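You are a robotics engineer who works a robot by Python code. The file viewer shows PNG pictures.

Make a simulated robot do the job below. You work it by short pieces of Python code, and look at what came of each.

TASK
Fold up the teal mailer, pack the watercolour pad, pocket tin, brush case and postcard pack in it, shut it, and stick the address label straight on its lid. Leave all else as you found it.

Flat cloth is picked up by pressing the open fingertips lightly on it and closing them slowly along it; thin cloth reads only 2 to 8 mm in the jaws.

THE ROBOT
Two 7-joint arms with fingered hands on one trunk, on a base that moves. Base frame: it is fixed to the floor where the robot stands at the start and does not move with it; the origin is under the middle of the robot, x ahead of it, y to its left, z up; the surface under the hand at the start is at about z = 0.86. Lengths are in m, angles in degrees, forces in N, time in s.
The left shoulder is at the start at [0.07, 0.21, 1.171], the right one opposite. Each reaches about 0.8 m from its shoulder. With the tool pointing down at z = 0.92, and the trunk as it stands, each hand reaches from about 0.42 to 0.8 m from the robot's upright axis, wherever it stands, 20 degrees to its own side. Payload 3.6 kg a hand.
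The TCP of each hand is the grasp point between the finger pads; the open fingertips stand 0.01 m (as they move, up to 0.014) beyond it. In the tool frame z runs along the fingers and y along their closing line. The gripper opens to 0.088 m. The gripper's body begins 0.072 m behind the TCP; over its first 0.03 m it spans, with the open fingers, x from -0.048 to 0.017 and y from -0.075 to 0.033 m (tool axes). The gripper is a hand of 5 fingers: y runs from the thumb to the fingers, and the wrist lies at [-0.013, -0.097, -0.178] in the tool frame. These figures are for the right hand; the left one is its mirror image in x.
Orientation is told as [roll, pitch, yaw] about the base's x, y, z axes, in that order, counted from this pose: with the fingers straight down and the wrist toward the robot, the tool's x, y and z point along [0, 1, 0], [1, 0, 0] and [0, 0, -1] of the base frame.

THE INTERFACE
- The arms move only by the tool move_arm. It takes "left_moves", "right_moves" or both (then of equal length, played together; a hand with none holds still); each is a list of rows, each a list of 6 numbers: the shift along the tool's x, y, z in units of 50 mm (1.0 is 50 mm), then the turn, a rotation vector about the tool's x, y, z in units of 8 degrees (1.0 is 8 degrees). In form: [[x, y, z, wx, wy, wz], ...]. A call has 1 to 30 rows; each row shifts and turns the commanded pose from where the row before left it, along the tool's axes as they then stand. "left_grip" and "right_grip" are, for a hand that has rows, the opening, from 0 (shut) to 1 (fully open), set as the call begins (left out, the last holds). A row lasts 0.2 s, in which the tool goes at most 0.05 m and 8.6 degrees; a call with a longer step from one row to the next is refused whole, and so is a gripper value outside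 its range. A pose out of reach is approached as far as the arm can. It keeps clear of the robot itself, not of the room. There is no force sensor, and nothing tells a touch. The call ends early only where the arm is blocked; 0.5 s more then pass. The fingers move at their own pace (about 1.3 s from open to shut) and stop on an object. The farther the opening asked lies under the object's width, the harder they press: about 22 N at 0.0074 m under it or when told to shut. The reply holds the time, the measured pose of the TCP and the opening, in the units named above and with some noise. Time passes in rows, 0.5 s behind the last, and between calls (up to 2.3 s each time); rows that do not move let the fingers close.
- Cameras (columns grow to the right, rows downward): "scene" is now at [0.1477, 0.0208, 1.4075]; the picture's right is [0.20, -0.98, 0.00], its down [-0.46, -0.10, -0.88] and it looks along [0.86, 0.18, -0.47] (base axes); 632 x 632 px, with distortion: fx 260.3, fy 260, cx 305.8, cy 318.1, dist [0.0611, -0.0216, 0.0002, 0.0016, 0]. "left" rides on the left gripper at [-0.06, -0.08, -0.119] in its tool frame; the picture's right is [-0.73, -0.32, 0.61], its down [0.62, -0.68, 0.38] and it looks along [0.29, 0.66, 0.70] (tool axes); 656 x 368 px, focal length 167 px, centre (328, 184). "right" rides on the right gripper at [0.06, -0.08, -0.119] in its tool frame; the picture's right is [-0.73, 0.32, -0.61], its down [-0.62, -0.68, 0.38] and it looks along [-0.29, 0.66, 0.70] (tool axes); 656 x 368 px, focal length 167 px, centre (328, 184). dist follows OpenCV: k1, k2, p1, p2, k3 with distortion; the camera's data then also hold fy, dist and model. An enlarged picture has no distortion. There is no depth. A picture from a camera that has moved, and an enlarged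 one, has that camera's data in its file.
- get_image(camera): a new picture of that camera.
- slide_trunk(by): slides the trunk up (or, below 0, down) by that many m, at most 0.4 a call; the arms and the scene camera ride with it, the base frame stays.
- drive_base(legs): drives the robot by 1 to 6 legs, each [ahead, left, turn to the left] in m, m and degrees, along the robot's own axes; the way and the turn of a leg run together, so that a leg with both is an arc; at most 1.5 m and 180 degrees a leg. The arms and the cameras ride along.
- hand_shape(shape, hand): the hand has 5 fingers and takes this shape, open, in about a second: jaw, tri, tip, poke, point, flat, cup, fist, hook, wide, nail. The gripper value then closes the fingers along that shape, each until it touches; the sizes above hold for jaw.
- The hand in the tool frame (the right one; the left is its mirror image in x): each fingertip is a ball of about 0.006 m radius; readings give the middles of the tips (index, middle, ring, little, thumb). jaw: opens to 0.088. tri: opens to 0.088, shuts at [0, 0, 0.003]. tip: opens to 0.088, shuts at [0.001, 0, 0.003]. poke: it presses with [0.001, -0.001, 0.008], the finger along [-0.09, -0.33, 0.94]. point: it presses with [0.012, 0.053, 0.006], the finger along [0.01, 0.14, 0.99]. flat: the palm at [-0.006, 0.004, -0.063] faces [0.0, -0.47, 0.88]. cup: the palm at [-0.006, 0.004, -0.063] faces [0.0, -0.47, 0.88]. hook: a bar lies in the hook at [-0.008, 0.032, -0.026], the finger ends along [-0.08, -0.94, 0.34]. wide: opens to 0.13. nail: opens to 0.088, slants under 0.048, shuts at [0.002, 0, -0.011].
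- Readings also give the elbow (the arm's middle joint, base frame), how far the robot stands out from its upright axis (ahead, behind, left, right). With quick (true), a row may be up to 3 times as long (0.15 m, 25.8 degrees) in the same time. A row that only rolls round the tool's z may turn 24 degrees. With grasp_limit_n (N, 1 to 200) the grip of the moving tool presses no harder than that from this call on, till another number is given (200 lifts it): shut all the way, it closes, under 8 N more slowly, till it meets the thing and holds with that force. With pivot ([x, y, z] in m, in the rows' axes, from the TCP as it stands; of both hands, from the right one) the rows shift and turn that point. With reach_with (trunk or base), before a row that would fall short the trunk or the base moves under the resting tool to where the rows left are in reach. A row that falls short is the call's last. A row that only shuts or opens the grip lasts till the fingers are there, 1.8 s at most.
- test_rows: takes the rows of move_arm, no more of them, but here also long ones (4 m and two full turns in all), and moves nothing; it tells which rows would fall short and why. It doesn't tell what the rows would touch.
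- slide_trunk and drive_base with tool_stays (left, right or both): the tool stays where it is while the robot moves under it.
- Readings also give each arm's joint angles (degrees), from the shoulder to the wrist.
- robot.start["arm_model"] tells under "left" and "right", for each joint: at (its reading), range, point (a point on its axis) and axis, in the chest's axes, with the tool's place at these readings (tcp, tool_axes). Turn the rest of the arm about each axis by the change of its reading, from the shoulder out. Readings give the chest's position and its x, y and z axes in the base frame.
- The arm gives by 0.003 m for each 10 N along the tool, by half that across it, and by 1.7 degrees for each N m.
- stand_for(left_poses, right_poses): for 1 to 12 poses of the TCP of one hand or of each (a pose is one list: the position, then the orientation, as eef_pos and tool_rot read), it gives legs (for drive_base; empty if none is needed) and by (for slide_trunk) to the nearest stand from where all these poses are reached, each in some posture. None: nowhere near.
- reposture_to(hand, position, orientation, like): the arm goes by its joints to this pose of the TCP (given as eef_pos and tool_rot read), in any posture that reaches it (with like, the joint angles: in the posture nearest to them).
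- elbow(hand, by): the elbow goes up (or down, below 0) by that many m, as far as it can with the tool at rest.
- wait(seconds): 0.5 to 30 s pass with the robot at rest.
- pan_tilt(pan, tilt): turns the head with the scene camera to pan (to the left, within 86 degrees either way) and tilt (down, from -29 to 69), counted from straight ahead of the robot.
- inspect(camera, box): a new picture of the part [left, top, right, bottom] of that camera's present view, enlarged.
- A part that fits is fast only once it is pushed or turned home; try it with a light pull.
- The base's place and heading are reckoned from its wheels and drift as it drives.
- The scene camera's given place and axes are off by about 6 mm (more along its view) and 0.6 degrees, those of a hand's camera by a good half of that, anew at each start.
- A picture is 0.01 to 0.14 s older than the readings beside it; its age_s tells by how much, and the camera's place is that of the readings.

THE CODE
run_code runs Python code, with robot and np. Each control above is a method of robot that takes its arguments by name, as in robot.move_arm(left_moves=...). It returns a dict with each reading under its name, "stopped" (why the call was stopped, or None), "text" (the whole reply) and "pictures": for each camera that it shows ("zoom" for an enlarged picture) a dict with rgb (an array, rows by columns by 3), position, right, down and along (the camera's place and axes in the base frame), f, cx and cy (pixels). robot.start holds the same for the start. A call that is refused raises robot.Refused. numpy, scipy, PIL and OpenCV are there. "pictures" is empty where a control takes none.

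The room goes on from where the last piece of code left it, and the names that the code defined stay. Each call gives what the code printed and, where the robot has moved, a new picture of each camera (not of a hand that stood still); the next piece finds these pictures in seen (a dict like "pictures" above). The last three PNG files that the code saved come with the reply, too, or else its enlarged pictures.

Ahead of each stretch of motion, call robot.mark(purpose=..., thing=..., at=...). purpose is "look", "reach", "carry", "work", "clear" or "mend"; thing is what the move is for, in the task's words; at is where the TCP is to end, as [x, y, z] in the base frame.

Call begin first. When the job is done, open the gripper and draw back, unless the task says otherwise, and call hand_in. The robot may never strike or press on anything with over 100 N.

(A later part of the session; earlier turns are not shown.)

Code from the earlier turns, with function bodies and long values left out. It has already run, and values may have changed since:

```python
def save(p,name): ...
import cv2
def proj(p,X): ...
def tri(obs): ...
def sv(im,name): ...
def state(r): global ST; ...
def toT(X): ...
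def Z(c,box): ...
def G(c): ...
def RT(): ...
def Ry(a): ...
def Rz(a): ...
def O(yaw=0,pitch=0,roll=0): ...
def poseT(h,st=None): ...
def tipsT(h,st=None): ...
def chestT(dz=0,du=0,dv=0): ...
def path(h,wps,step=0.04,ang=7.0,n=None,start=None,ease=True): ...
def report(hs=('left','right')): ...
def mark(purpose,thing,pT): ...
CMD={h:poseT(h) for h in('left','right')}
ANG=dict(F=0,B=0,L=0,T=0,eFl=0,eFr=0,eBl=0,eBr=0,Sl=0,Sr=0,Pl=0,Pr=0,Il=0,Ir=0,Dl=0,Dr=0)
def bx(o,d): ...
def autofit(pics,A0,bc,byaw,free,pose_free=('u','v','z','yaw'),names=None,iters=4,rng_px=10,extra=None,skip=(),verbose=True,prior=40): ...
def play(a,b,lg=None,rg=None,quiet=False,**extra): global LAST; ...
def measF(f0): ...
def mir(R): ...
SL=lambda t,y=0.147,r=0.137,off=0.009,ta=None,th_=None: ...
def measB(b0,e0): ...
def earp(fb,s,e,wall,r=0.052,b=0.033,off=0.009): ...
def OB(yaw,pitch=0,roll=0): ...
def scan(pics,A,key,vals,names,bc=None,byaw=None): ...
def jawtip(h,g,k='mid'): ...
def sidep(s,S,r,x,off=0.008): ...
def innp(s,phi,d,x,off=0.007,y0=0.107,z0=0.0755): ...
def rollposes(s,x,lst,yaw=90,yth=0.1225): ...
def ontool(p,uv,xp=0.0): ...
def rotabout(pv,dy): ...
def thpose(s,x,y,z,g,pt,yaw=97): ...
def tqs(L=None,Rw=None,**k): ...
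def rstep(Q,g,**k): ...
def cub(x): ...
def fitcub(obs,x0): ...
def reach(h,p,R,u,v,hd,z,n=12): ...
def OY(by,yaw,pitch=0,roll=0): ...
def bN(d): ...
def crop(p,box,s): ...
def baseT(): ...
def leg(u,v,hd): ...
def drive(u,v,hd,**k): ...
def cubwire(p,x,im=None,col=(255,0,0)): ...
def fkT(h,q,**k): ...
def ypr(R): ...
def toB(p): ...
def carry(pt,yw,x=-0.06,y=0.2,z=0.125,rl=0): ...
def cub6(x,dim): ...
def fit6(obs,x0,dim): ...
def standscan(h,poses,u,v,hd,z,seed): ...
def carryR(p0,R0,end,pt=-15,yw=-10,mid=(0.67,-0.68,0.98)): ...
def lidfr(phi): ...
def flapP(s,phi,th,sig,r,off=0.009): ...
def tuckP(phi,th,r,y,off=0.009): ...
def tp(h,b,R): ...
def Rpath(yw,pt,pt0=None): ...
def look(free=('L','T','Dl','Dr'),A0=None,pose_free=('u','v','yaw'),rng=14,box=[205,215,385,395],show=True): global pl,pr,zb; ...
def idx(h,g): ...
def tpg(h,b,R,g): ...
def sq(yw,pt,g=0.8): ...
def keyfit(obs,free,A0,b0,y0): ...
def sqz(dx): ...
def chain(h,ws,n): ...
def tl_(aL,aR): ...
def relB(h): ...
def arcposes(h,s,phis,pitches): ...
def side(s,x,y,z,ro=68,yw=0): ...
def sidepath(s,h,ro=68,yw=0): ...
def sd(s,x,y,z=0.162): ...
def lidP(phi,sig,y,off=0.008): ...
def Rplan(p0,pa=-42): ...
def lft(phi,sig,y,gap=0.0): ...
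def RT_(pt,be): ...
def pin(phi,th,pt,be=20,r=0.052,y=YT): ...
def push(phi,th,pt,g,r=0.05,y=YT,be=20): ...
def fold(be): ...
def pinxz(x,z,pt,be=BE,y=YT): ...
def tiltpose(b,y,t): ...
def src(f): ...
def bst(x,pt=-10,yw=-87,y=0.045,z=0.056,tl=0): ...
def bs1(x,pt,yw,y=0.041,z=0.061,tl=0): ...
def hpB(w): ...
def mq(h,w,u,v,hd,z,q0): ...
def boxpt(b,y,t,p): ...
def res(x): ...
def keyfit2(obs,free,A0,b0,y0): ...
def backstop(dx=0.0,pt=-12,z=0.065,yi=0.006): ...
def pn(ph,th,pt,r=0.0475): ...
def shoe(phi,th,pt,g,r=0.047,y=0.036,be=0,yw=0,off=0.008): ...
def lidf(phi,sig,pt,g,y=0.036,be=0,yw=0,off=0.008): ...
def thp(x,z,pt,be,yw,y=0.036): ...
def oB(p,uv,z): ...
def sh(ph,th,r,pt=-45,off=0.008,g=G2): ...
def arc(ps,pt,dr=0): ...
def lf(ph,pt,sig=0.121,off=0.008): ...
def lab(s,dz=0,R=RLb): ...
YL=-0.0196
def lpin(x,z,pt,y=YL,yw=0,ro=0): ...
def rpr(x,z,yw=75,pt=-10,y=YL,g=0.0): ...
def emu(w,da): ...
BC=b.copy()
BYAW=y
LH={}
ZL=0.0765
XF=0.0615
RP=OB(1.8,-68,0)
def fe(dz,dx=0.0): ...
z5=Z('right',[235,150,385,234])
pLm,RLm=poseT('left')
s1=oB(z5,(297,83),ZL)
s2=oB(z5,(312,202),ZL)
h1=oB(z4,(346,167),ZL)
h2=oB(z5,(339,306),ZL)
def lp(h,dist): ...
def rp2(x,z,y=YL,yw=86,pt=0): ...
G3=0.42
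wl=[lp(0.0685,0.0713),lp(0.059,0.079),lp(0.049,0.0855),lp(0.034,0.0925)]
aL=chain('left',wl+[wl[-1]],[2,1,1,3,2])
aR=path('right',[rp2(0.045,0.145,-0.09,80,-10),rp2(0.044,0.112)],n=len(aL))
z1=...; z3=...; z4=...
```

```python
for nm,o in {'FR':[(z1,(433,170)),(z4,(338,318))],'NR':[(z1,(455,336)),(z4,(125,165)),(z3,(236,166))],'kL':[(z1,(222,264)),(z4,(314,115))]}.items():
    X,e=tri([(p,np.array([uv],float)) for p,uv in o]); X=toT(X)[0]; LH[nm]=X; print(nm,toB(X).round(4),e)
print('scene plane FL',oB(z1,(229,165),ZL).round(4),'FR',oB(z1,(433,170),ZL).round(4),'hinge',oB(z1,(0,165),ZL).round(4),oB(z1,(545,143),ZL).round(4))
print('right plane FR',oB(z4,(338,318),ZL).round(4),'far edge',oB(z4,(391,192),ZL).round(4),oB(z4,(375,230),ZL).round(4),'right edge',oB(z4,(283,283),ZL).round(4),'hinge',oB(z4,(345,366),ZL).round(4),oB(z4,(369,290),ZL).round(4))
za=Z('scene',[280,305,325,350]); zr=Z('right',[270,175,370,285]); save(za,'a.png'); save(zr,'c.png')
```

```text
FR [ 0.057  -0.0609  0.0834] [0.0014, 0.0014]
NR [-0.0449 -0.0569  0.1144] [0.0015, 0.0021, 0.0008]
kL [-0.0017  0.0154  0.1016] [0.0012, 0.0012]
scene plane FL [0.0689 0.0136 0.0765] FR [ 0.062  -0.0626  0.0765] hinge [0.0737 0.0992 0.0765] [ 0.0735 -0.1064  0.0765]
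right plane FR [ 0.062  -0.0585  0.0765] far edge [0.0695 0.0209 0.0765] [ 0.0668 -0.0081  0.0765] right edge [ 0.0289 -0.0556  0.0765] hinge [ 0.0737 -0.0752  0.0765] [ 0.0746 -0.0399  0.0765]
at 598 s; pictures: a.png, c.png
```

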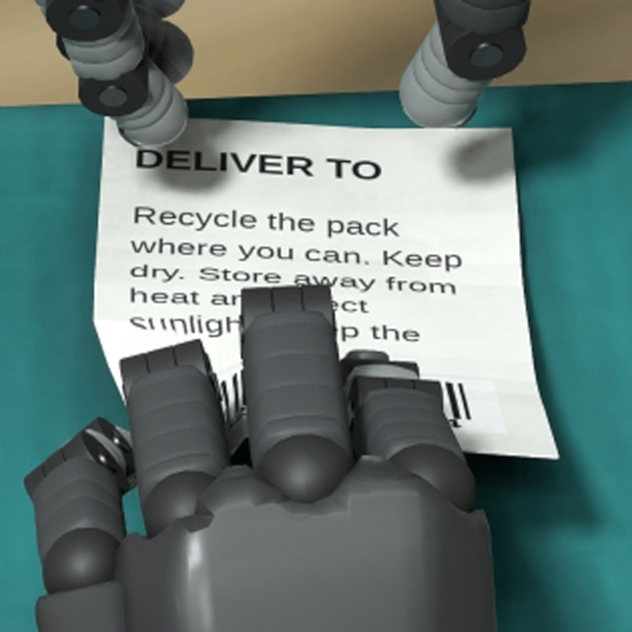

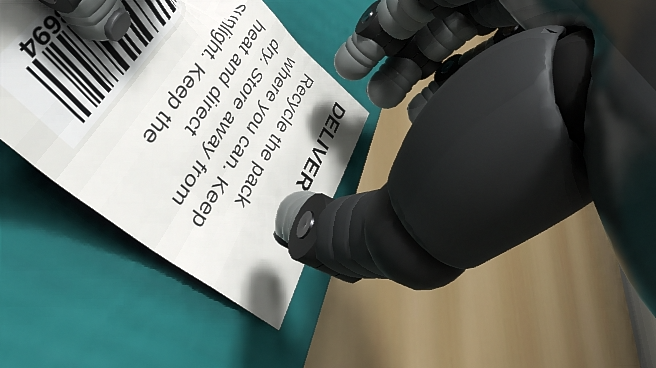

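```python
for nm,o in {'FL':[(za,(104,115)),(zr,(371,110))],'FR':[(za,(511,127)),(zr,(278,329))],'D':[(za,(136,150)),(zr,(337,104))],'Rec':[(za,(134,208)),(zr,(306,74))],'KeepP':[(za,(447,268)),(zr,(193,224))],'the':[(za,(419,338)),(zr,(146,141))]}.items():
    X,e=tri([(p,np.array([uv],float)) for p,uv in o]); X=toT(X)[0]; LH[nm]=X; print(nm,toB(X).round(4),e)
X,e=tri([(z1,np.array([[545,143.]])),(G('right'),np.array([[290,349.]]))]); print('lid rear right corner',toB(toT(X)[0]).round(4),e)
```

```text
FL [0.0619 0.0143 0.0868] [0.0012, 0.0012]
FR [ 0.0563 -0.0604  0.0846] [0.001, 0.001]
D [0.049  0.008  0.0888] [0.0003, 0.0003]
Rec [0.0333 0.0088 0.0911] [0.0, 0.0]
KeepP [ 0.0232 -0.0463  0.0833] [0.0004, 0.0004]
the [-0.001  -0.0386  0.0943] [0.0013, 0.0013]
lid rear right corner [ 0.0667 -0.1067  0.0832] [0.0018, 0.0018]
at 598 s; pictures: none, as the robot has not moved
```

```python
pc=bx(BC,[0.0,YL-0.002,0]); p0,R0=CMD['left']
Wc=(pc+Rz(3.5)@(p0-pc)+Rz(BYAW)@np.array([-0.0015,0,0.001]),Rz(3.5)@R0)
aL=path('left',[Wc],n=3,ease=False)
mark('carry','address label',Wc[0]); play(aL,None)
za=Z('scene',[280,305,325,350]); zr=Z('right',[270,175,370,285]); save(za,'a.png'); save(zr,'c.png')
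```

```text
NOTE ["left joints allow a turn about the tool's z of: [220.0, -30.0]"]
left p [ 0.6704 -0.398   0.9709] err mm [ 0.4 -0.3 -0.6] rot [ 0.1  0.2 -0.1] w 0.0001 q [15, 5, -62, 95, -88, -67, 88] elb [ 0.44 -0.04  0.94]
at 599 s; pictures: scene, left, a.png, c.png
```

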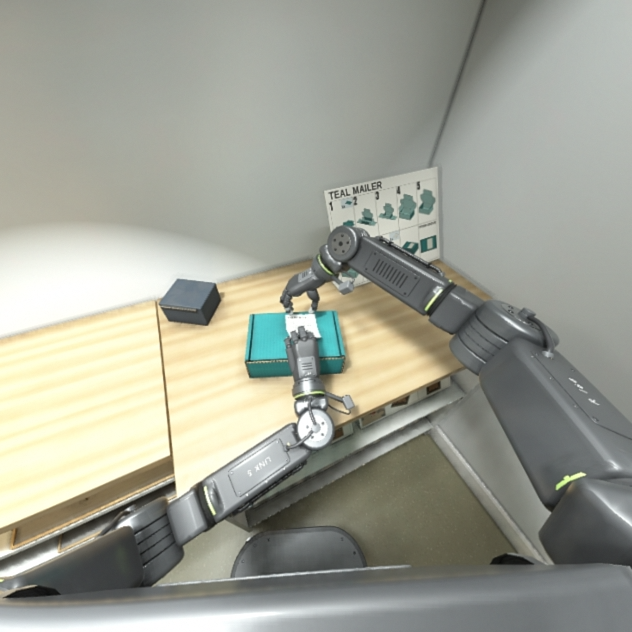

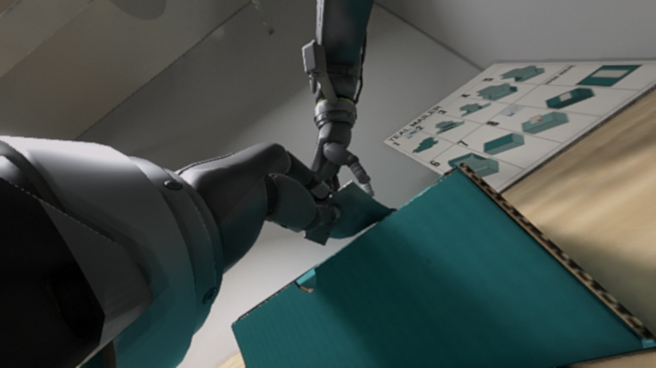

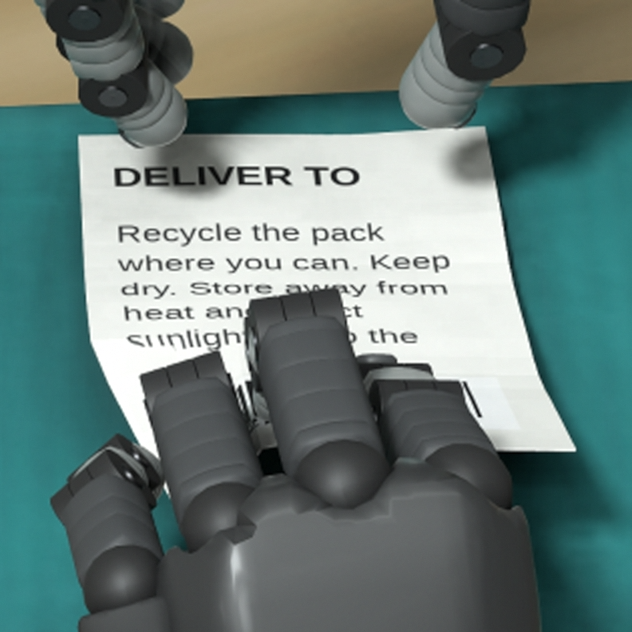

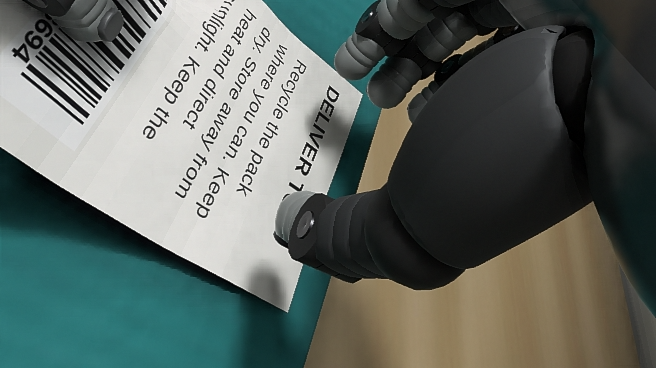

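```python
aR=chain('right',[rp2(0.049,0.090,YL-0.001),rp2(0.049,0.078,YL-0.001),rp2(0.049,0.078,YL-0.001)],[2,3,1])
mark('work','address label',aR[-1][0]); play(None,aR)
print('R tips',np.round([toB(p) for p in tipsT('right')],4))
za=Z('scene',[280,305,325,350]); zr=Z('right',[250,150,370,285]); save(za,'a.png'); save(zr,'c.png')
```

```text
NOTE ["right joints allow a turn about the tool's z of: [160.0, -20.0]"]
right p [ 0.7463 -0.4215  0.9469] err mm [1.1 1.8 5.9] rot [ 0.2 -0.1  0. ] w 0.0378 q [66, 20, -67, 64, 93, -68, -53] elb [ 0.43 -0.58  1.13]
R tips [[ 0.0444  0.0055  0.0841]
 [ 0.0583  0.0041  0.0846]
 [ 0.0727  0.0049  0.0862]
 [ 0.0851  0.0058  0.0967]
 [ 0.0459 -0.0428  0.0845]]
at 600 s; pictures: scene, right, a.png, c.png
```

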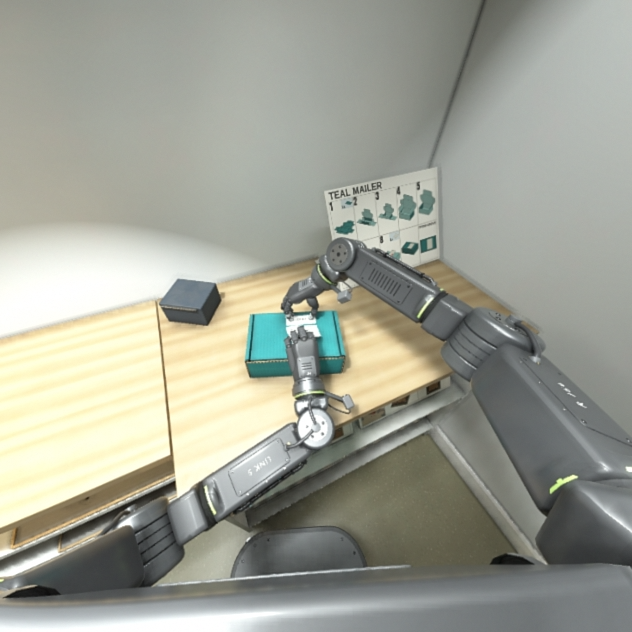

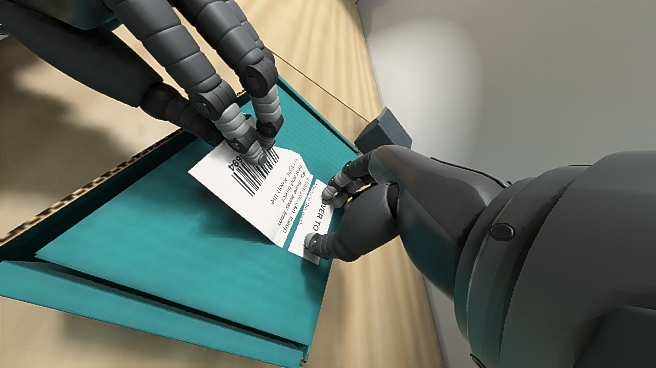

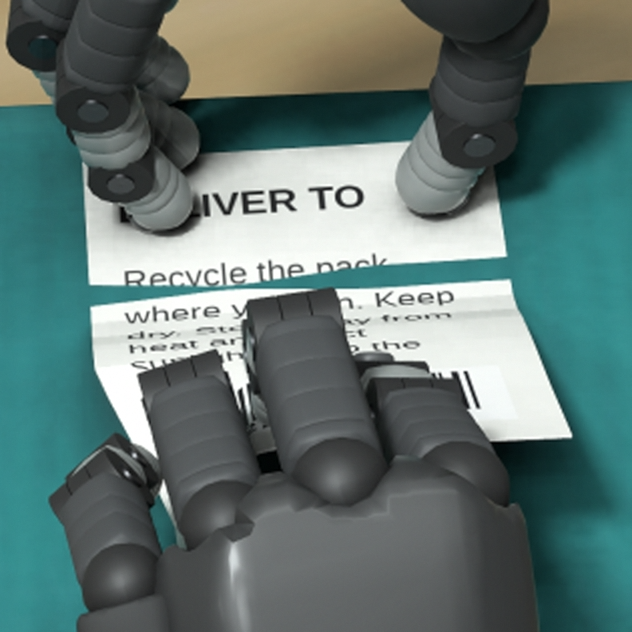

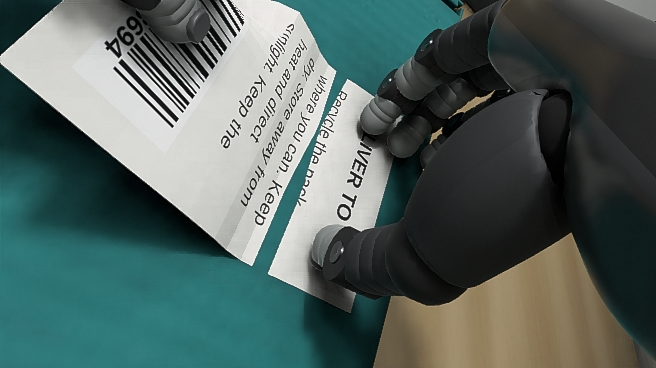

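```python
p0,R0=CMD['left']; ex=Rz(BYAW)@np.array([1.,0,0])
aL=chain('left',[(p0+[0,0,0.002],R0),(p0+[0,0,0.003]-0.02*ex,R0),(p0+[0,0,0.003]-0.05*ex,R0)],[2,2,2])
if tl_(aL,None):
    mark('clear','address label',aL[-1][0]); play(aL,None,lg=0.2)
    za=Z('scene',[275,305,335,365]); zr=Z('right',[170,120,370,285]); zl=Z('left',[280,150,480,262]); save(za,'a.png'); save(zl,'b.png'); save(zr,'c.png')
```

```text
NOTE ["left joints allow a turn about the tool's z of: [220.0, -30.0]"]
left p [ 0.6234 -0.3802  0.9734] err mm [ 0.  -0.4 -1.1] rot [0.1 0.2 0.1] w 0.0158 q [9, 7, -65, 101, -91, -70, 86] elb [ 0.42 -0.02  0.93]
at 604 s; pictures: scene, left, a.png, b.png, c.png
```

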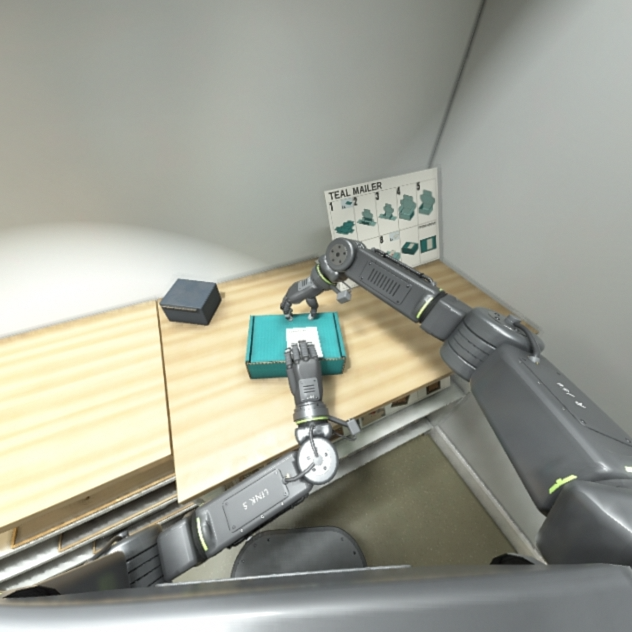

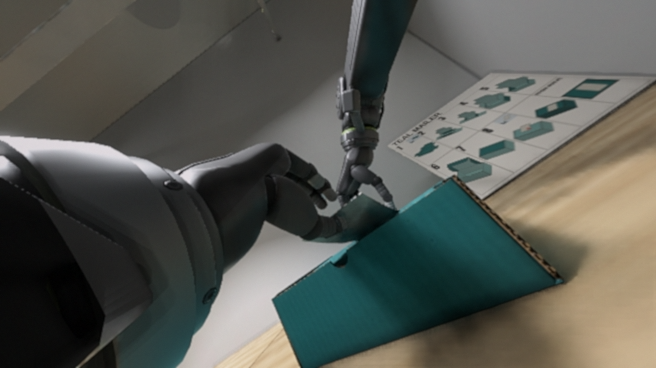

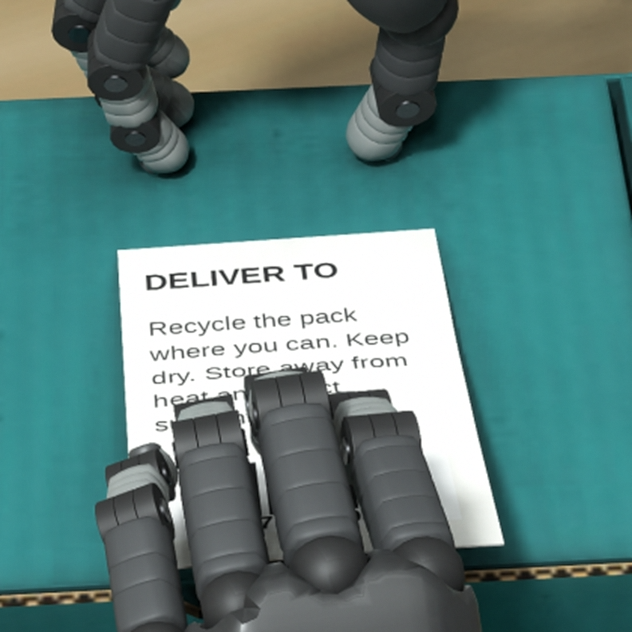

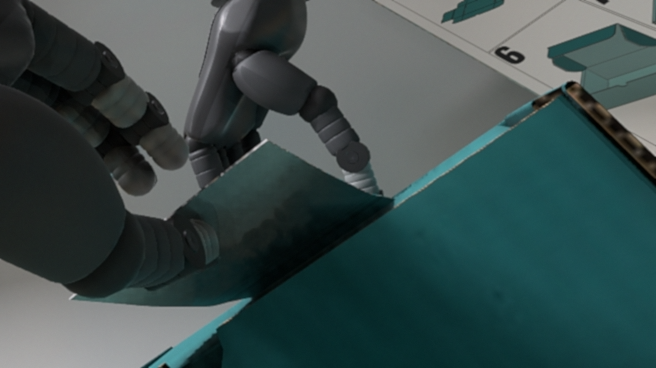

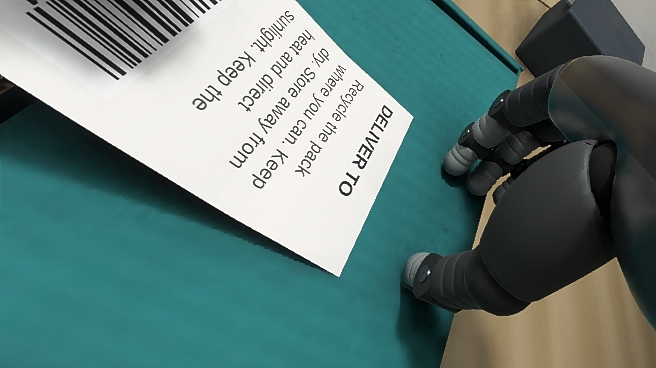

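```python
zl2=Z('left',[290,185,380,250]); zr2=Z('right',[100,100,260,210]); pr=G('right')
sv(np.clip(255*(zl2['rgb']/255.)**0.55,0,255).astype(np.uint8),'b.png'); sv(np.clip(255*(zr2['rgb']/255.)**0.7,0,255).astype(np.uint8),'c.png'); sv(cv2.resize(pr['rgb'],None,fx=1.5,fy=1.5),'a.png')
pLm,RLm=poseT('left')
X,e=tri([(za,np.array([[504,545.]])),(zl,np.array([[268,139.]]))]); X=toT(X)[0]; print('NR',toB(X).round(4),e,(RLm.T@(X-pLm)).round(4))
print('FR',oB(za,(435,229),ZL).round(4),oB(zr,(339,276),ZL).round(4),'FL',oB(za,(118,250),ZL).round(4),oB(zr,(414,117),ZL).round(4),'hinge',oB(za,(0,100),ZL).round(4),oB(za,(606,76),ZL).round(4))
print('L tips',np.round([toB(p) for p in tipsT('left')],4)); print('R tips',np.round([toB(p) for p in tipsT('right')],4)); report()
```

```text
NR [-0.0909 -0.0603  0.1047] [0.0002, 0.0002] [-0.0354 -0.0126 -0.0079]
FR [ 0.0183 -0.0572  0.0765] [ 0.0188 -0.0532  0.0765] FL [0.016  0.0188 0.0765] [0.017  0.0225 0.0765] hinge [0.0664 0.0476 0.0765] [ 0.0662 -0.1049  0.0765]
L tips [[-0.0743 -0.029   0.1253]
 [-0.075  -0.0141  0.1261]
 [-0.0787  0.0003  0.1273]
 [-0.0896  0.0113  0.1335]
 [-0.0858 -0.0248  0.0972]]
R tips [[ 0.0419  0.0086  0.0844]
 [ 0.056   0.0065  0.0842]
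 [ 0.0704  0.0065  0.0861]
 [ 0.0827  0.0074  0.0967]
 [ 0.0432 -0.0425  0.0839]]
left p [ 0.6234 -0.3802  0.9734] err mm [ 0.  -0.4 -1.1] rot [0.1 0.2 0.1] w 0.0158 q [9, 7, -65, 101, -91, -70, 86] elb [ 0.42 -0.02  0.93]
right p [ 0.7447 -0.4193  0.9468] err mm [-0.5  4.1  5.8] rot [ 0.1 -0.2  0.1] w 0.0382 q [66, 20, -67, 64, 93, -68, -53] elb [ 0.43 -0.58  1.13]
at 604 s; pictures: b.png, c.png, a.png
```

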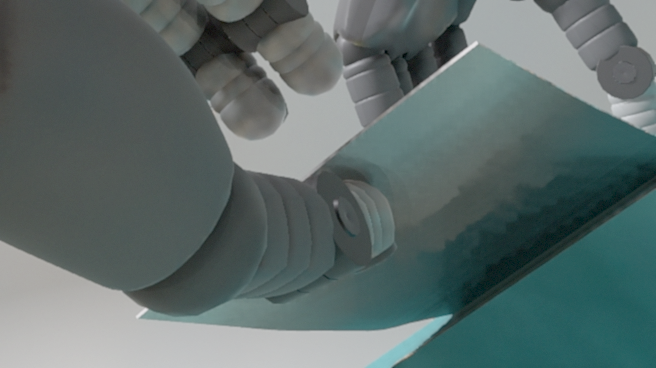

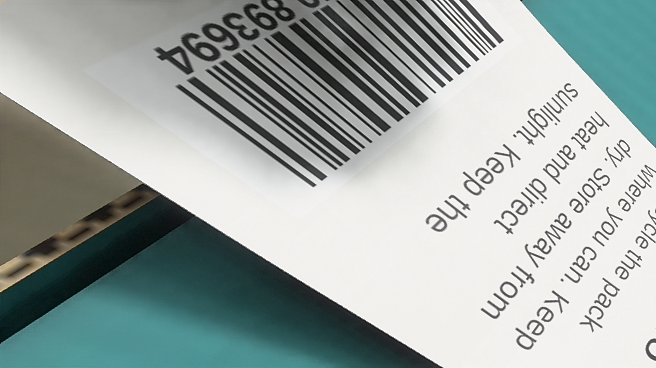

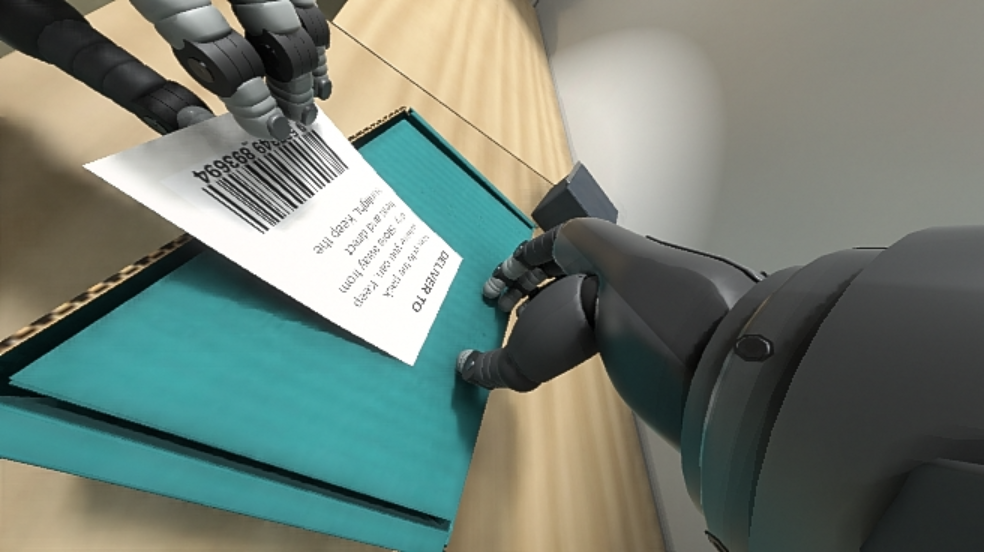

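```python
z2=Z('scene',[230,280,360,410]); pl=G('left'); pr=G('right')
A,b,y=autofit([z2,pl,pr],ANG,bx(BC,[-0.0073,0.001,0]),BYAW,[],pose_free=('u','v','yaw'),rng_px=5,iters=5,skip=('T','Dl','Dr','eFl','eFr','eBl','eBr','Il','Ir'))
print(toB(b),y-BYAW)
BCo=BC.copy(); BYo=BYAW
BC=bx(BC,[-0.0073,0.001,0])
p0,R0=CMD['left']; pc=bx(BC,[-0.03,YL,0])
W1=(pc+Rz(-1.5)@(p0-pc)+0.0365*ex+[0,0,0.001],Rz(-1.5)@R0)
aR=chain('right',[rp2(0.052,0.112,YL),rp2(0.049,0.112,YL)],[3,4])
aL=chain('left',[CMD['left'],W1],[2,5])
if tl_(aL,aR):
    mark('mend','address label',W1[0]); play(aL,aR)
    za=Z('scene',[275,305,335,365]); zr=Z('right',[170,120,370,285]); zl=Z('left',[280,150,480,262]); save(za,'a.png'); save(zl,'b.png'); save(zr,'c.png')
```

```text
{} [ 0.7012 -0.3841  0.86  ] -21.09 n 301 med 1.3
[-0.0082  0.0004  0.    ] -0.07168607820884887
NOTE ["left joints allow a turn about the tool's z of: [220.0, -30.0]", "right joints allow a turn about the tool's z of: [160.0, -30.0]"]
left p [ 0.6583 -0.394   0.9754] err mm [ 0.5 -2.3 -0.1] rot [0.2 0.1 0.2] w 0.0153 q [14, 7, -63, 98, -87, -67, 87] elb [ 0.44 -0.03  0.94]
right p [ 0.7406 -0.4172  0.975 ] err mm [1.4 1.6 0. ] rot [-0.1 -0.  -0.2] w 0.0377 q [68, 22, -67, 69, 92, -70, -48] elb [ 0.42 -0.59  1.14]
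at 606 s; pictures: scene, right, left, a.png, b.png, c.png
```

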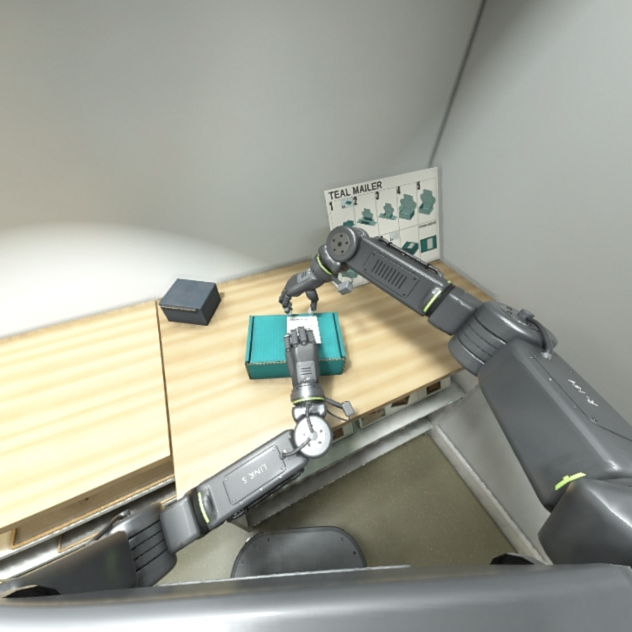

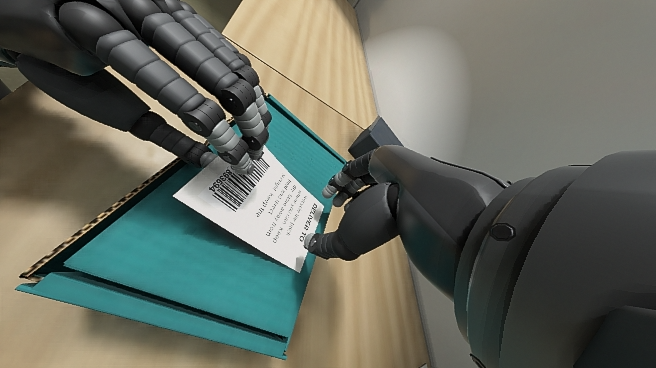

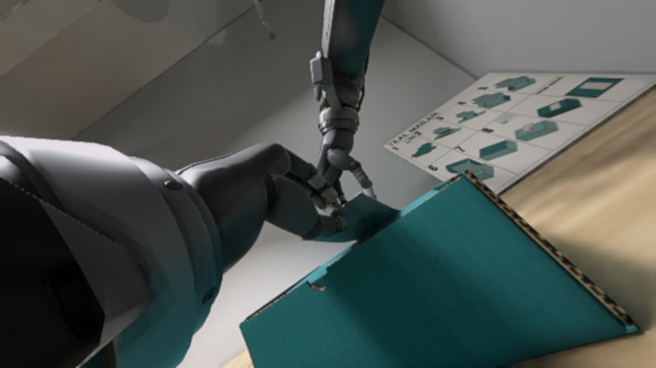

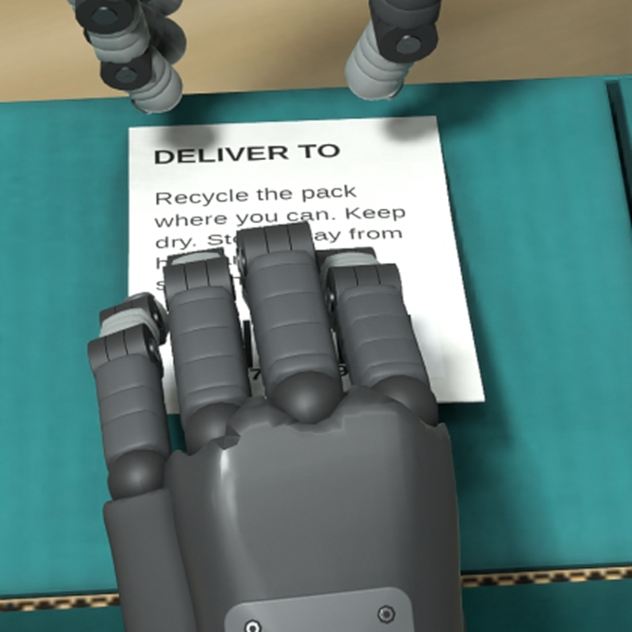

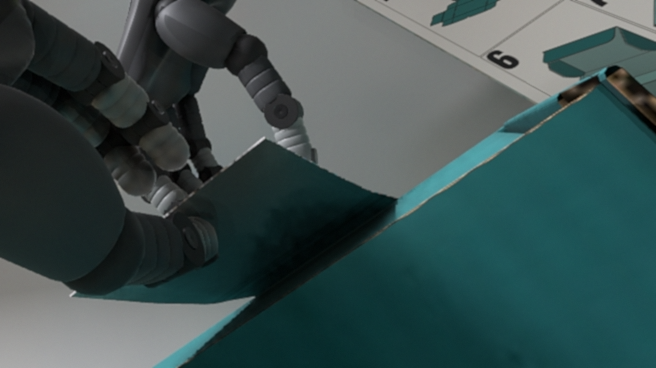

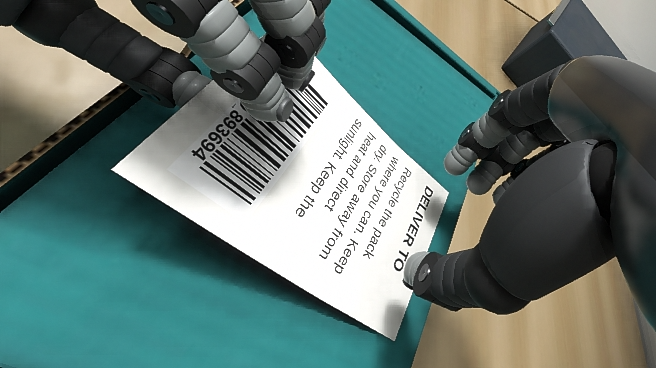

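```python
pLm,RLm=poseT('left')
X,e=tri([(za,np.array([[485,402.]])),(zl,np.array([[265,137.]])),(zr,np.array([[110,169.]]))]); X=toT(X)[0]; print('NR',toB(X).round(4),e,(RLm.T@(X-pLm)).round(4))
print('FR',oB(za,(436,116),ZL).round(4),oB(zr,(394,342),ZL).round(4),'FL',oB(za,(129,127),ZL).round(4),'hinge',oB(za,(0,102),ZL).round(4),oB(za,(607,79),ZL).round(4))
tL=tipsT('left'); print('L tips',np.round([toB(p) for p in tL],4)); TT=RLm.T@(tL[4]-pLm); print(TT, np.round([RLm.T@(t-pLm) for t in tL],4))
tb=toB(CMD['left'][0]+CMD['left'][1]@TT); print(tb, ypr(CMD['left'][1]))
LYW=1.8+3.5-1.5
def lth(x,z,pt,y=None): R=OB(LYW,pt); return (bx(BC,[x,tb[1] if y is None else y,z])-R@TT,R)
c0,C0=chestT(); hd=baseT()[2]
for pt in(-50,-35,-20,-5,5): print(pt,mq('left',lth(-0.042,0.086,pt),c0[0],c0[1],hd,c0[2],ST['left_joint angles']))
```

```text
NR [-0.0473 -0.06    0.1072] [0.0016, 0.0004, 0.0013] [-0.0339 -0.0122 -0.0084]
FR [ 0.0628 -0.0623  0.0765] [ 0.0628 -0.0597  0.0765] FL [0.0634 0.0138 0.0765] hinge [0.0736 0.0457 0.0765] [ 0.0729 -0.1065  0.0765]
L tips [[-0.0296 -0.0306  0.1273]
 [-0.0299 -0.0157  0.1282]
 [-0.0332 -0.0012  0.1294]
 [-0.0439  0.0101  0.1356]
 [-0.0404 -0.0255  0.0998]]
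[ 0.     -0.0156  0.0031] [[-0.0058  0.0138  0.0024]
 [ 0.0091  0.0149  0.0028]
 [ 0.0238  0.0151  0.0002]
 [ 0.0358  0.0171 -0.0113]
 [ 0.     -0.0156  0.0031]]
[-0.0417 -0.0235  0.0999] [-17. -68.  -0.]
-50 (16.18, [10, 3, -55, 105, -67, -65, 68])
-35 (10.02, [11, -2, -49, 108, -49, -71, 52])
-20 (5.63, [7, -17, -34, 108, -42, -73, 30])
-5 (-1, [6, -11, -31, 108, -28, -67, 29])
5 (-1, [7, -11, -29, 106, -22, -67, 28])
at 606 s; pictures: none, as the robot has not moved
```

```python
YP=-0.0235
def dab(x,zu=0.097): return [rp2(x,zu,YP),rp2(x,0.0785,YP),rp2(x,0.0785,YP)]
WL2=lth(-0.0400,0.0885,-50)
wr=[rp2(0.049,0.090,YP),rp2(0.049,0.0785,YP),rp2(0.049,0.0785,YP),rp2(0.045,0.093,YP)]+[rp2(0.028,0.094,YP),rp2(0.028,0.0785,YP),rp2(0.028,0.0785,YP),rp2(0.024,0.095,YP)]+[rp2(0.008,0.097,YP),rp2(0.008,0.0785,YP),rp2(0.008,0.0785,YP)]
nr=[1,2,4,1, 1,2,2,1, 1,3,2]
aR=chain('right',wr,nr)
aL=chain('left',[CMD['left'],WL2,WL2],[4,3,len(aR)-7])
print(len(aR))
if tl_(aL,aR):
    mark('work','address label',aR[-1][0]); play(aL,aR)
    za=Z('scene',[275,300,335,360]); zr=Z('right',[190,120,390,300]); zl=Z('left',[280,150,480,262]); save(za,'a.png'); save(zl,'b.png'); save(zr,'c.png')
    print('L tips',np.round([toB(p) for p in tipsT('left')],4)); print('R tips',np.round([toB(p) for p in tipsT('right')],4))
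```

```text
20
NOTE ["left joints allow a turn about the tool's z of: [240.0, -20.0]", "right joints allow a turn about the tool's z of: [170.0, -50.0]"]
left p [ 0.6647 -0.3942  0.9616] err mm [ 0.8 -0.5 -0.8] rot [ 0.3  0.1 -0.1] w 0.0169 q [12, 4, -56, 105, -66, -66, 68] elb [ 0.42 -0.04  0.94]
right p [ 0.6988 -0.4064  0.946 ] err mm [-0.7  1.4  4.5] rot [ 0.2 -0.3 -0.1] w 0.0348 q [63, 28, -68, 82, 89, -65, -43] elb [ 0.4  -0.61  1.11]
L tips [[-0.0203 -0.0283  0.1106]
 [-0.0202 -0.0134  0.1112]
 [-0.023   0.0011  0.1131]
 [-0.0313  0.0126  0.1221]
 [-0.0396 -0.024   0.0876]]
R tips [[ 0.0017  0.0021  0.0834]
 [ 0.0163  0.0002  0.0821]
 [ 0.0303  0.0009  0.0854]
 [ 0.0426  0.0018  0.096 ]
 [ 0.0033 -0.0474  0.0824]]
at 611 s; pictures: scene, right, left, a.png, b.png, c.png
```

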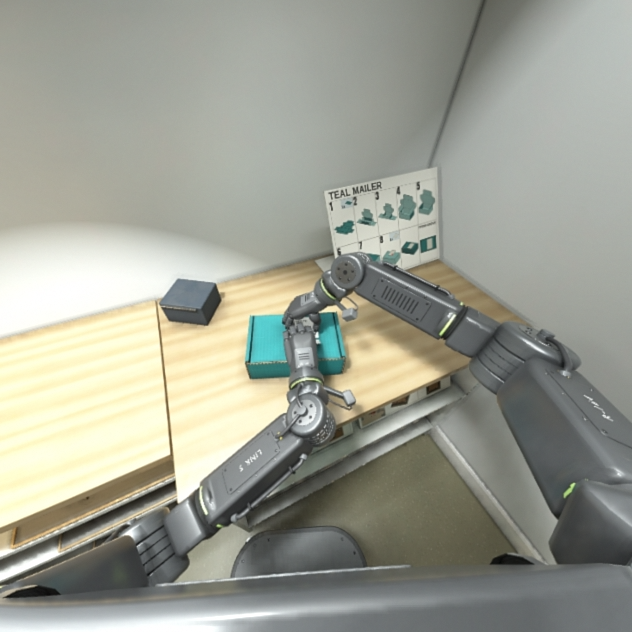

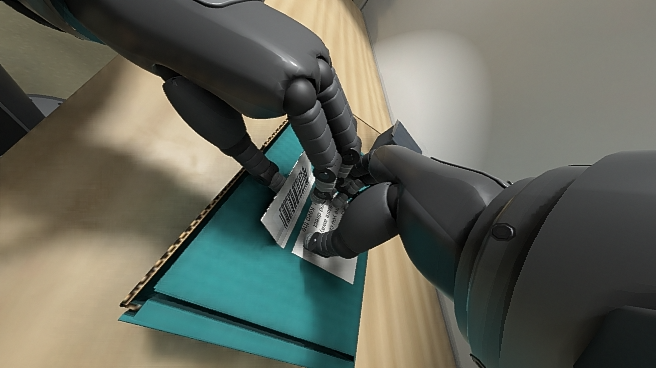

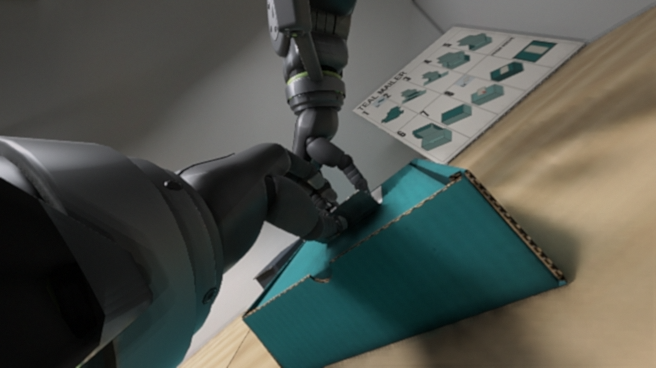

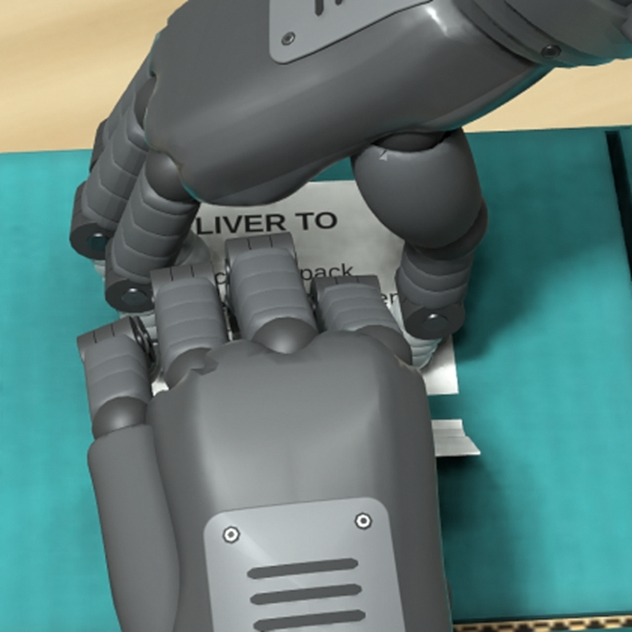

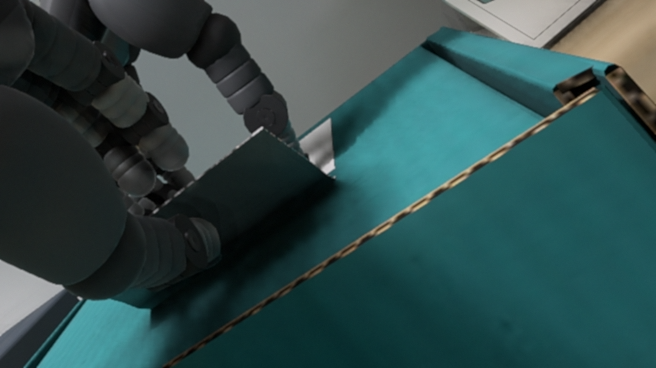

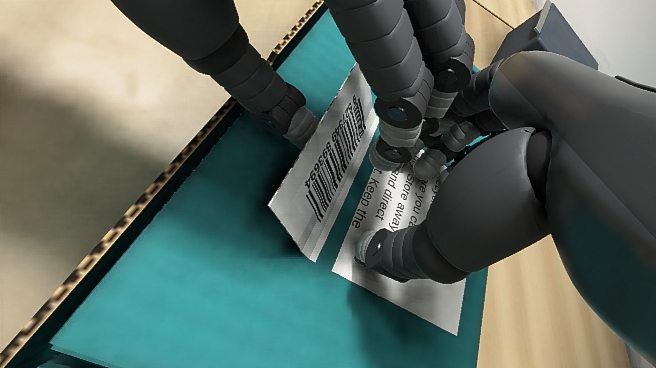

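```python
W3=lth(-0.048,0.0865,-47)
aL=path('left',[W3],n=4,ease=False)
mark('clear','address label',W3[0]); play(aL,None)
za=Z('scene',[275,300,335,360]); zr=Z('right',[190,120,390,300]); zl=Z('left',[280,150,480,262]); save(za,'a.png'); save(zl,'b.png'); save(zr,'c.png')
print('L tips',np.round([toB(p) for p in tipsT('left')],4)); print('R tips',np.round([toB(p) for p in tipsT('right')],4)); report(('right',))
```

```text
NOTE ["left joints allow a turn about the tool's z of: [240.0, -20.0]"]
left p [ 0.6579 -0.3912  0.959 ] err mm [ 0.9 -0.2 -1. ] rot [ 0.2  0.  -0.1] w 0.0169 q [11, 3, -55, 107, -63, -67, 65] elb [ 0.42 -0.04  0.94]
L tips [[-0.0272 -0.0279  0.1074]
 [-0.0272 -0.013   0.108 ]
 [-0.0299  0.0016  0.11  ]
 [-0.0377  0.0131  0.1193]
 [-0.0477 -0.0237  0.0855]]
R tips [[ 0.0009  0.0027  0.0837]
 [ 0.0156  0.0015  0.0841]
 [ 0.0295  0.0016  0.0857]
 [ 0.0419  0.0025  0.0963]
 [ 0.0027 -0.0465  0.0844]]
right p [ 0.6983 -0.4055  0.9463] err mm [-1.2  2.3  4.8] rot [ 0.2 -0.3 -0.1] w 0.0373 q [63, 28, -68, 82, 89, -65, -42] elb [ 0.4  -0.61  1.11]
at 613 s; pictures: scene, left, a.png, b.png, c.png
```

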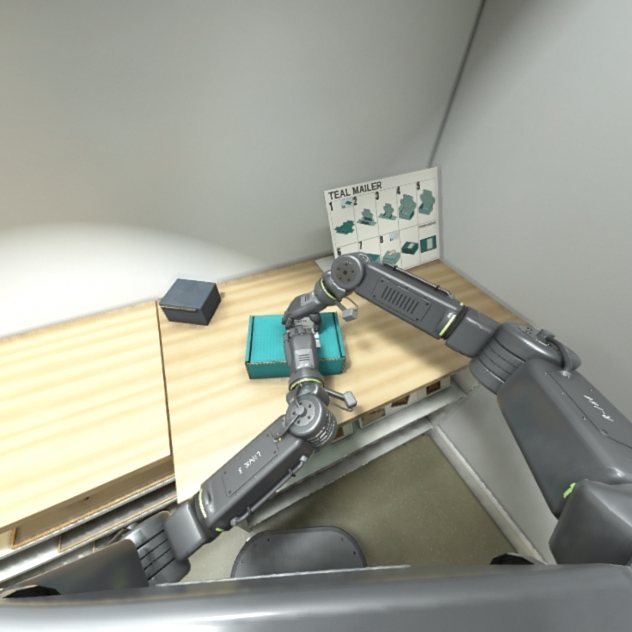

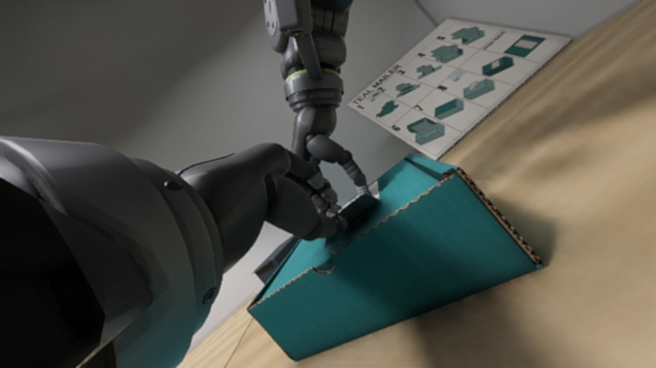

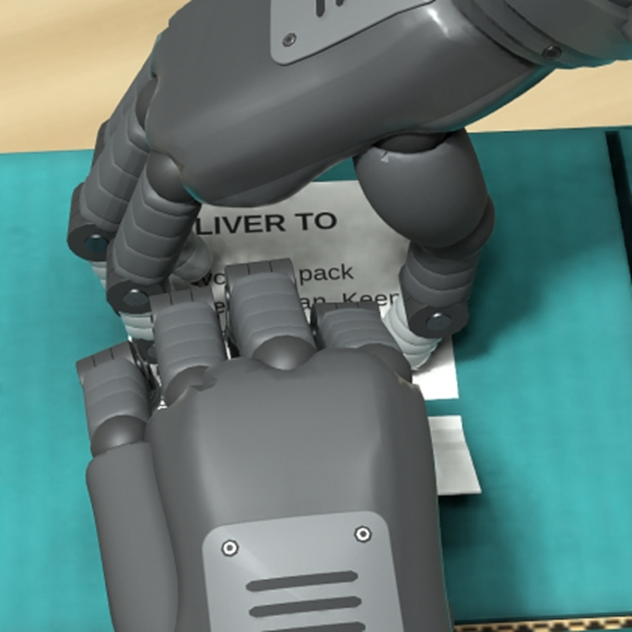

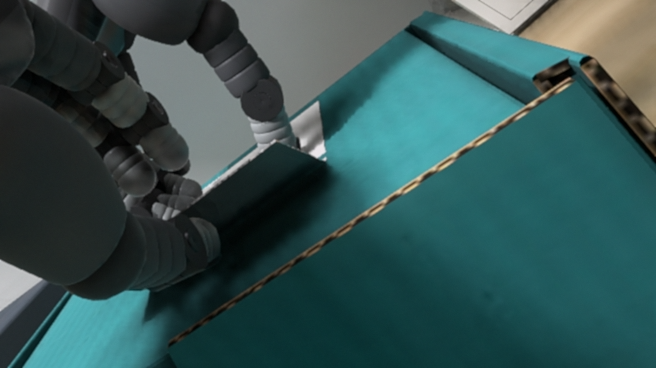

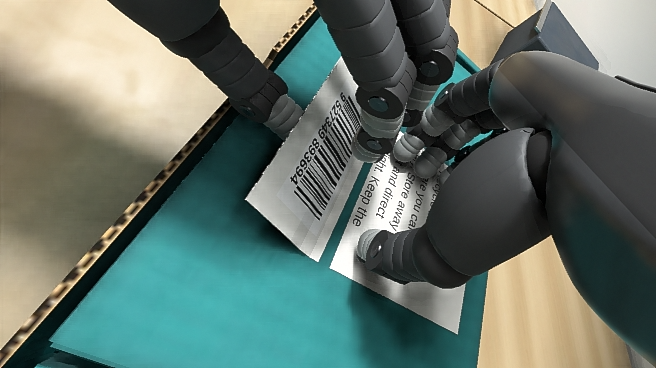

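```python
W4=lth(-0.062,0.0865,-45)
aL=path('left',[W4],n=5,ease=False)
mark('clear','address label',W4[0]); play(aL,None)
za=Z('scene',[275,300,335,360]); zr=Z('right',[190,120,390,300]); zl=Z('left',[280,150,480,262]); save(za,'a.png'); save(zl,'b.png'); save(zr,'c.png')
print('L tips',np.round([toB(p) for p in tipsT('left')],4)); report(('right',))
```

```text
NOTE ["left joints allow a turn about the tool's z of: [240.0, -20.0]"]
left p [ 0.6465 -0.386   0.9597] err mm [ 2.   0.2 -0. ] rot [-0.1 -0.2 -0.1] w 0.0169 q [10, 4, -56, 110, -61, -69, 63] elb [ 0.41 -0.04  0.94]
L tips [[-0.0396 -0.0271  0.1078]
 [-0.0395 -0.0121  0.1083]
 [-0.0421  0.0024  0.1103]
 [-0.0496  0.014   0.1198]
 [-0.0607 -0.0229  0.0864]]
right p [ 0.698  -0.4051  0.9465] err mm [-1.5  2.7  5. ] rot [ 0.3 -0.4 -0.1] w 0.0376 q [63, 28, -68, 82, 89, -65, -43] elb [ 0.39 -0.61  1.11]
at 614 s; pictures: scene, left, a.png, b.png, c.png
```

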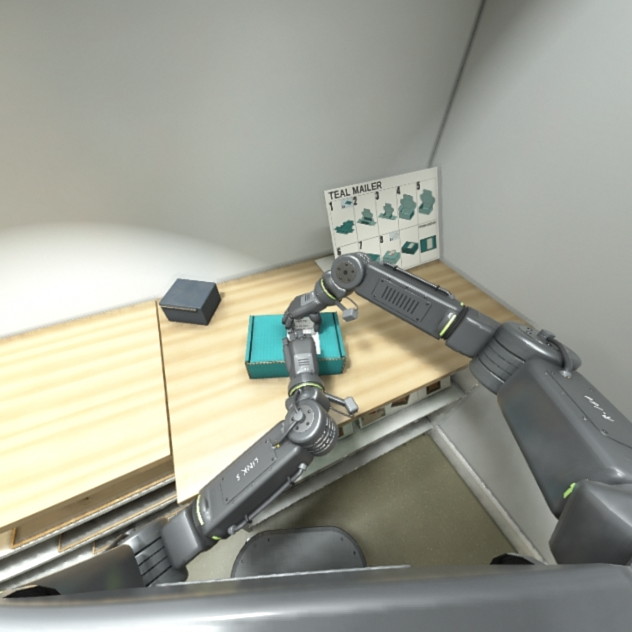

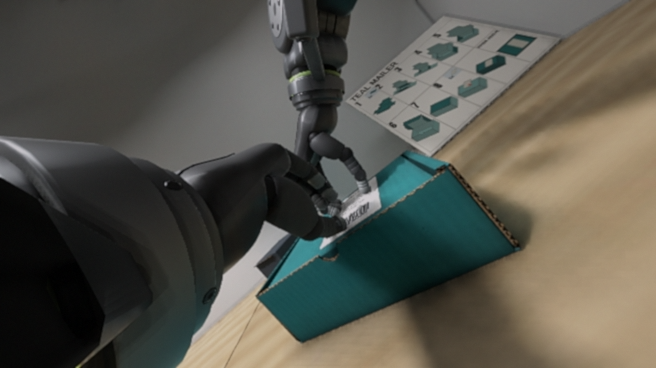

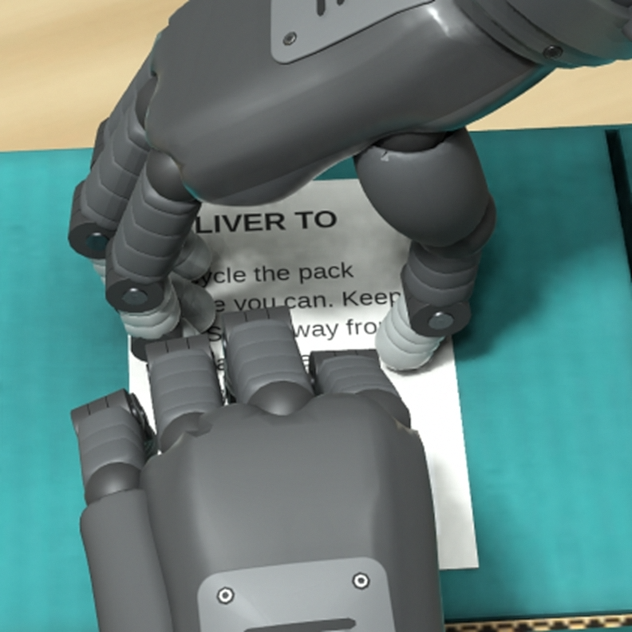

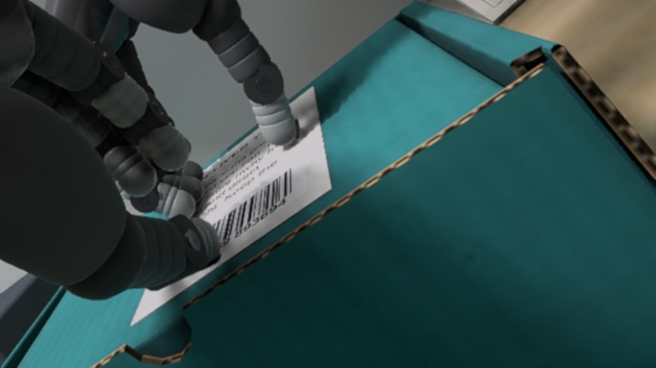

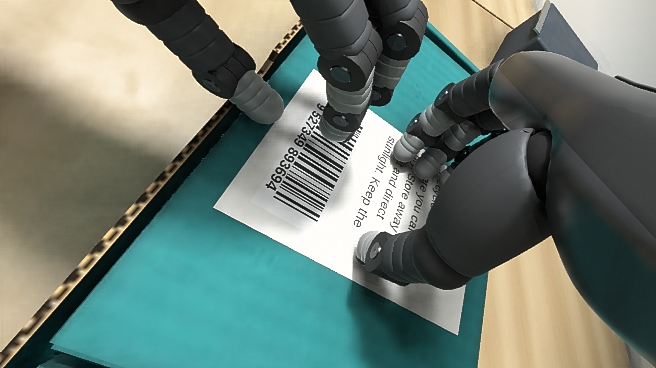

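```python
WLr=(np.array([0.60,-0.10,1.06]),O(-25,-45))
aL=chain('left',[lth(-0.085,0.105,-45),lth(-0.11,0.15,-45,y=0.08),WLr],[2,4,6])
wr=[CMD['right'],rp2(0.004,0.093,YP),rp2(-0.017,0.093,YP),rp2(-0.017,0.078,YP),rp2(-0.017,0.078,YP),rp2(-0.021,0.091,YP),rp2(-0.038,0.091,YP),rp2(-0.038,0.077,YP),rp2(-0.038,0.077,YP),rp2(-0.038,0.092,YP)]
nr=[2,1,1,2,2,1,1,2,2,1]
aR=chain('right',wr,nr); aL=aL+[aL[-1]]*(len(aR)-len(aL))
if tl_(aL,aR):
    mark('work','address label',aR[-1][0]); play(aL,aR)
    za=Z('scene',[270,300,340,370]); zr=Z('right',[210,130,410,310]); save(za,'a.png'); save(zr,'c.png')
```

```text
left hand would fall short: row 8, 9, 10, 11, 12 (row 8: joint 4 at its end (1 is at the shoulder); short by 0.032 m and 1.0 degrees; the last pose is in reach with the trunk moved by 0.15 m; with reach_with the robot looks for a place from which the rows are in reach)
left fingertips at the last pose, as now bent (base frame): [[0.6, 0.155, 1.068], [0.6, 0.169, 1.069], [0.598, 0.183, 1.071], [0.5
at 614 s; pictures: scene
```

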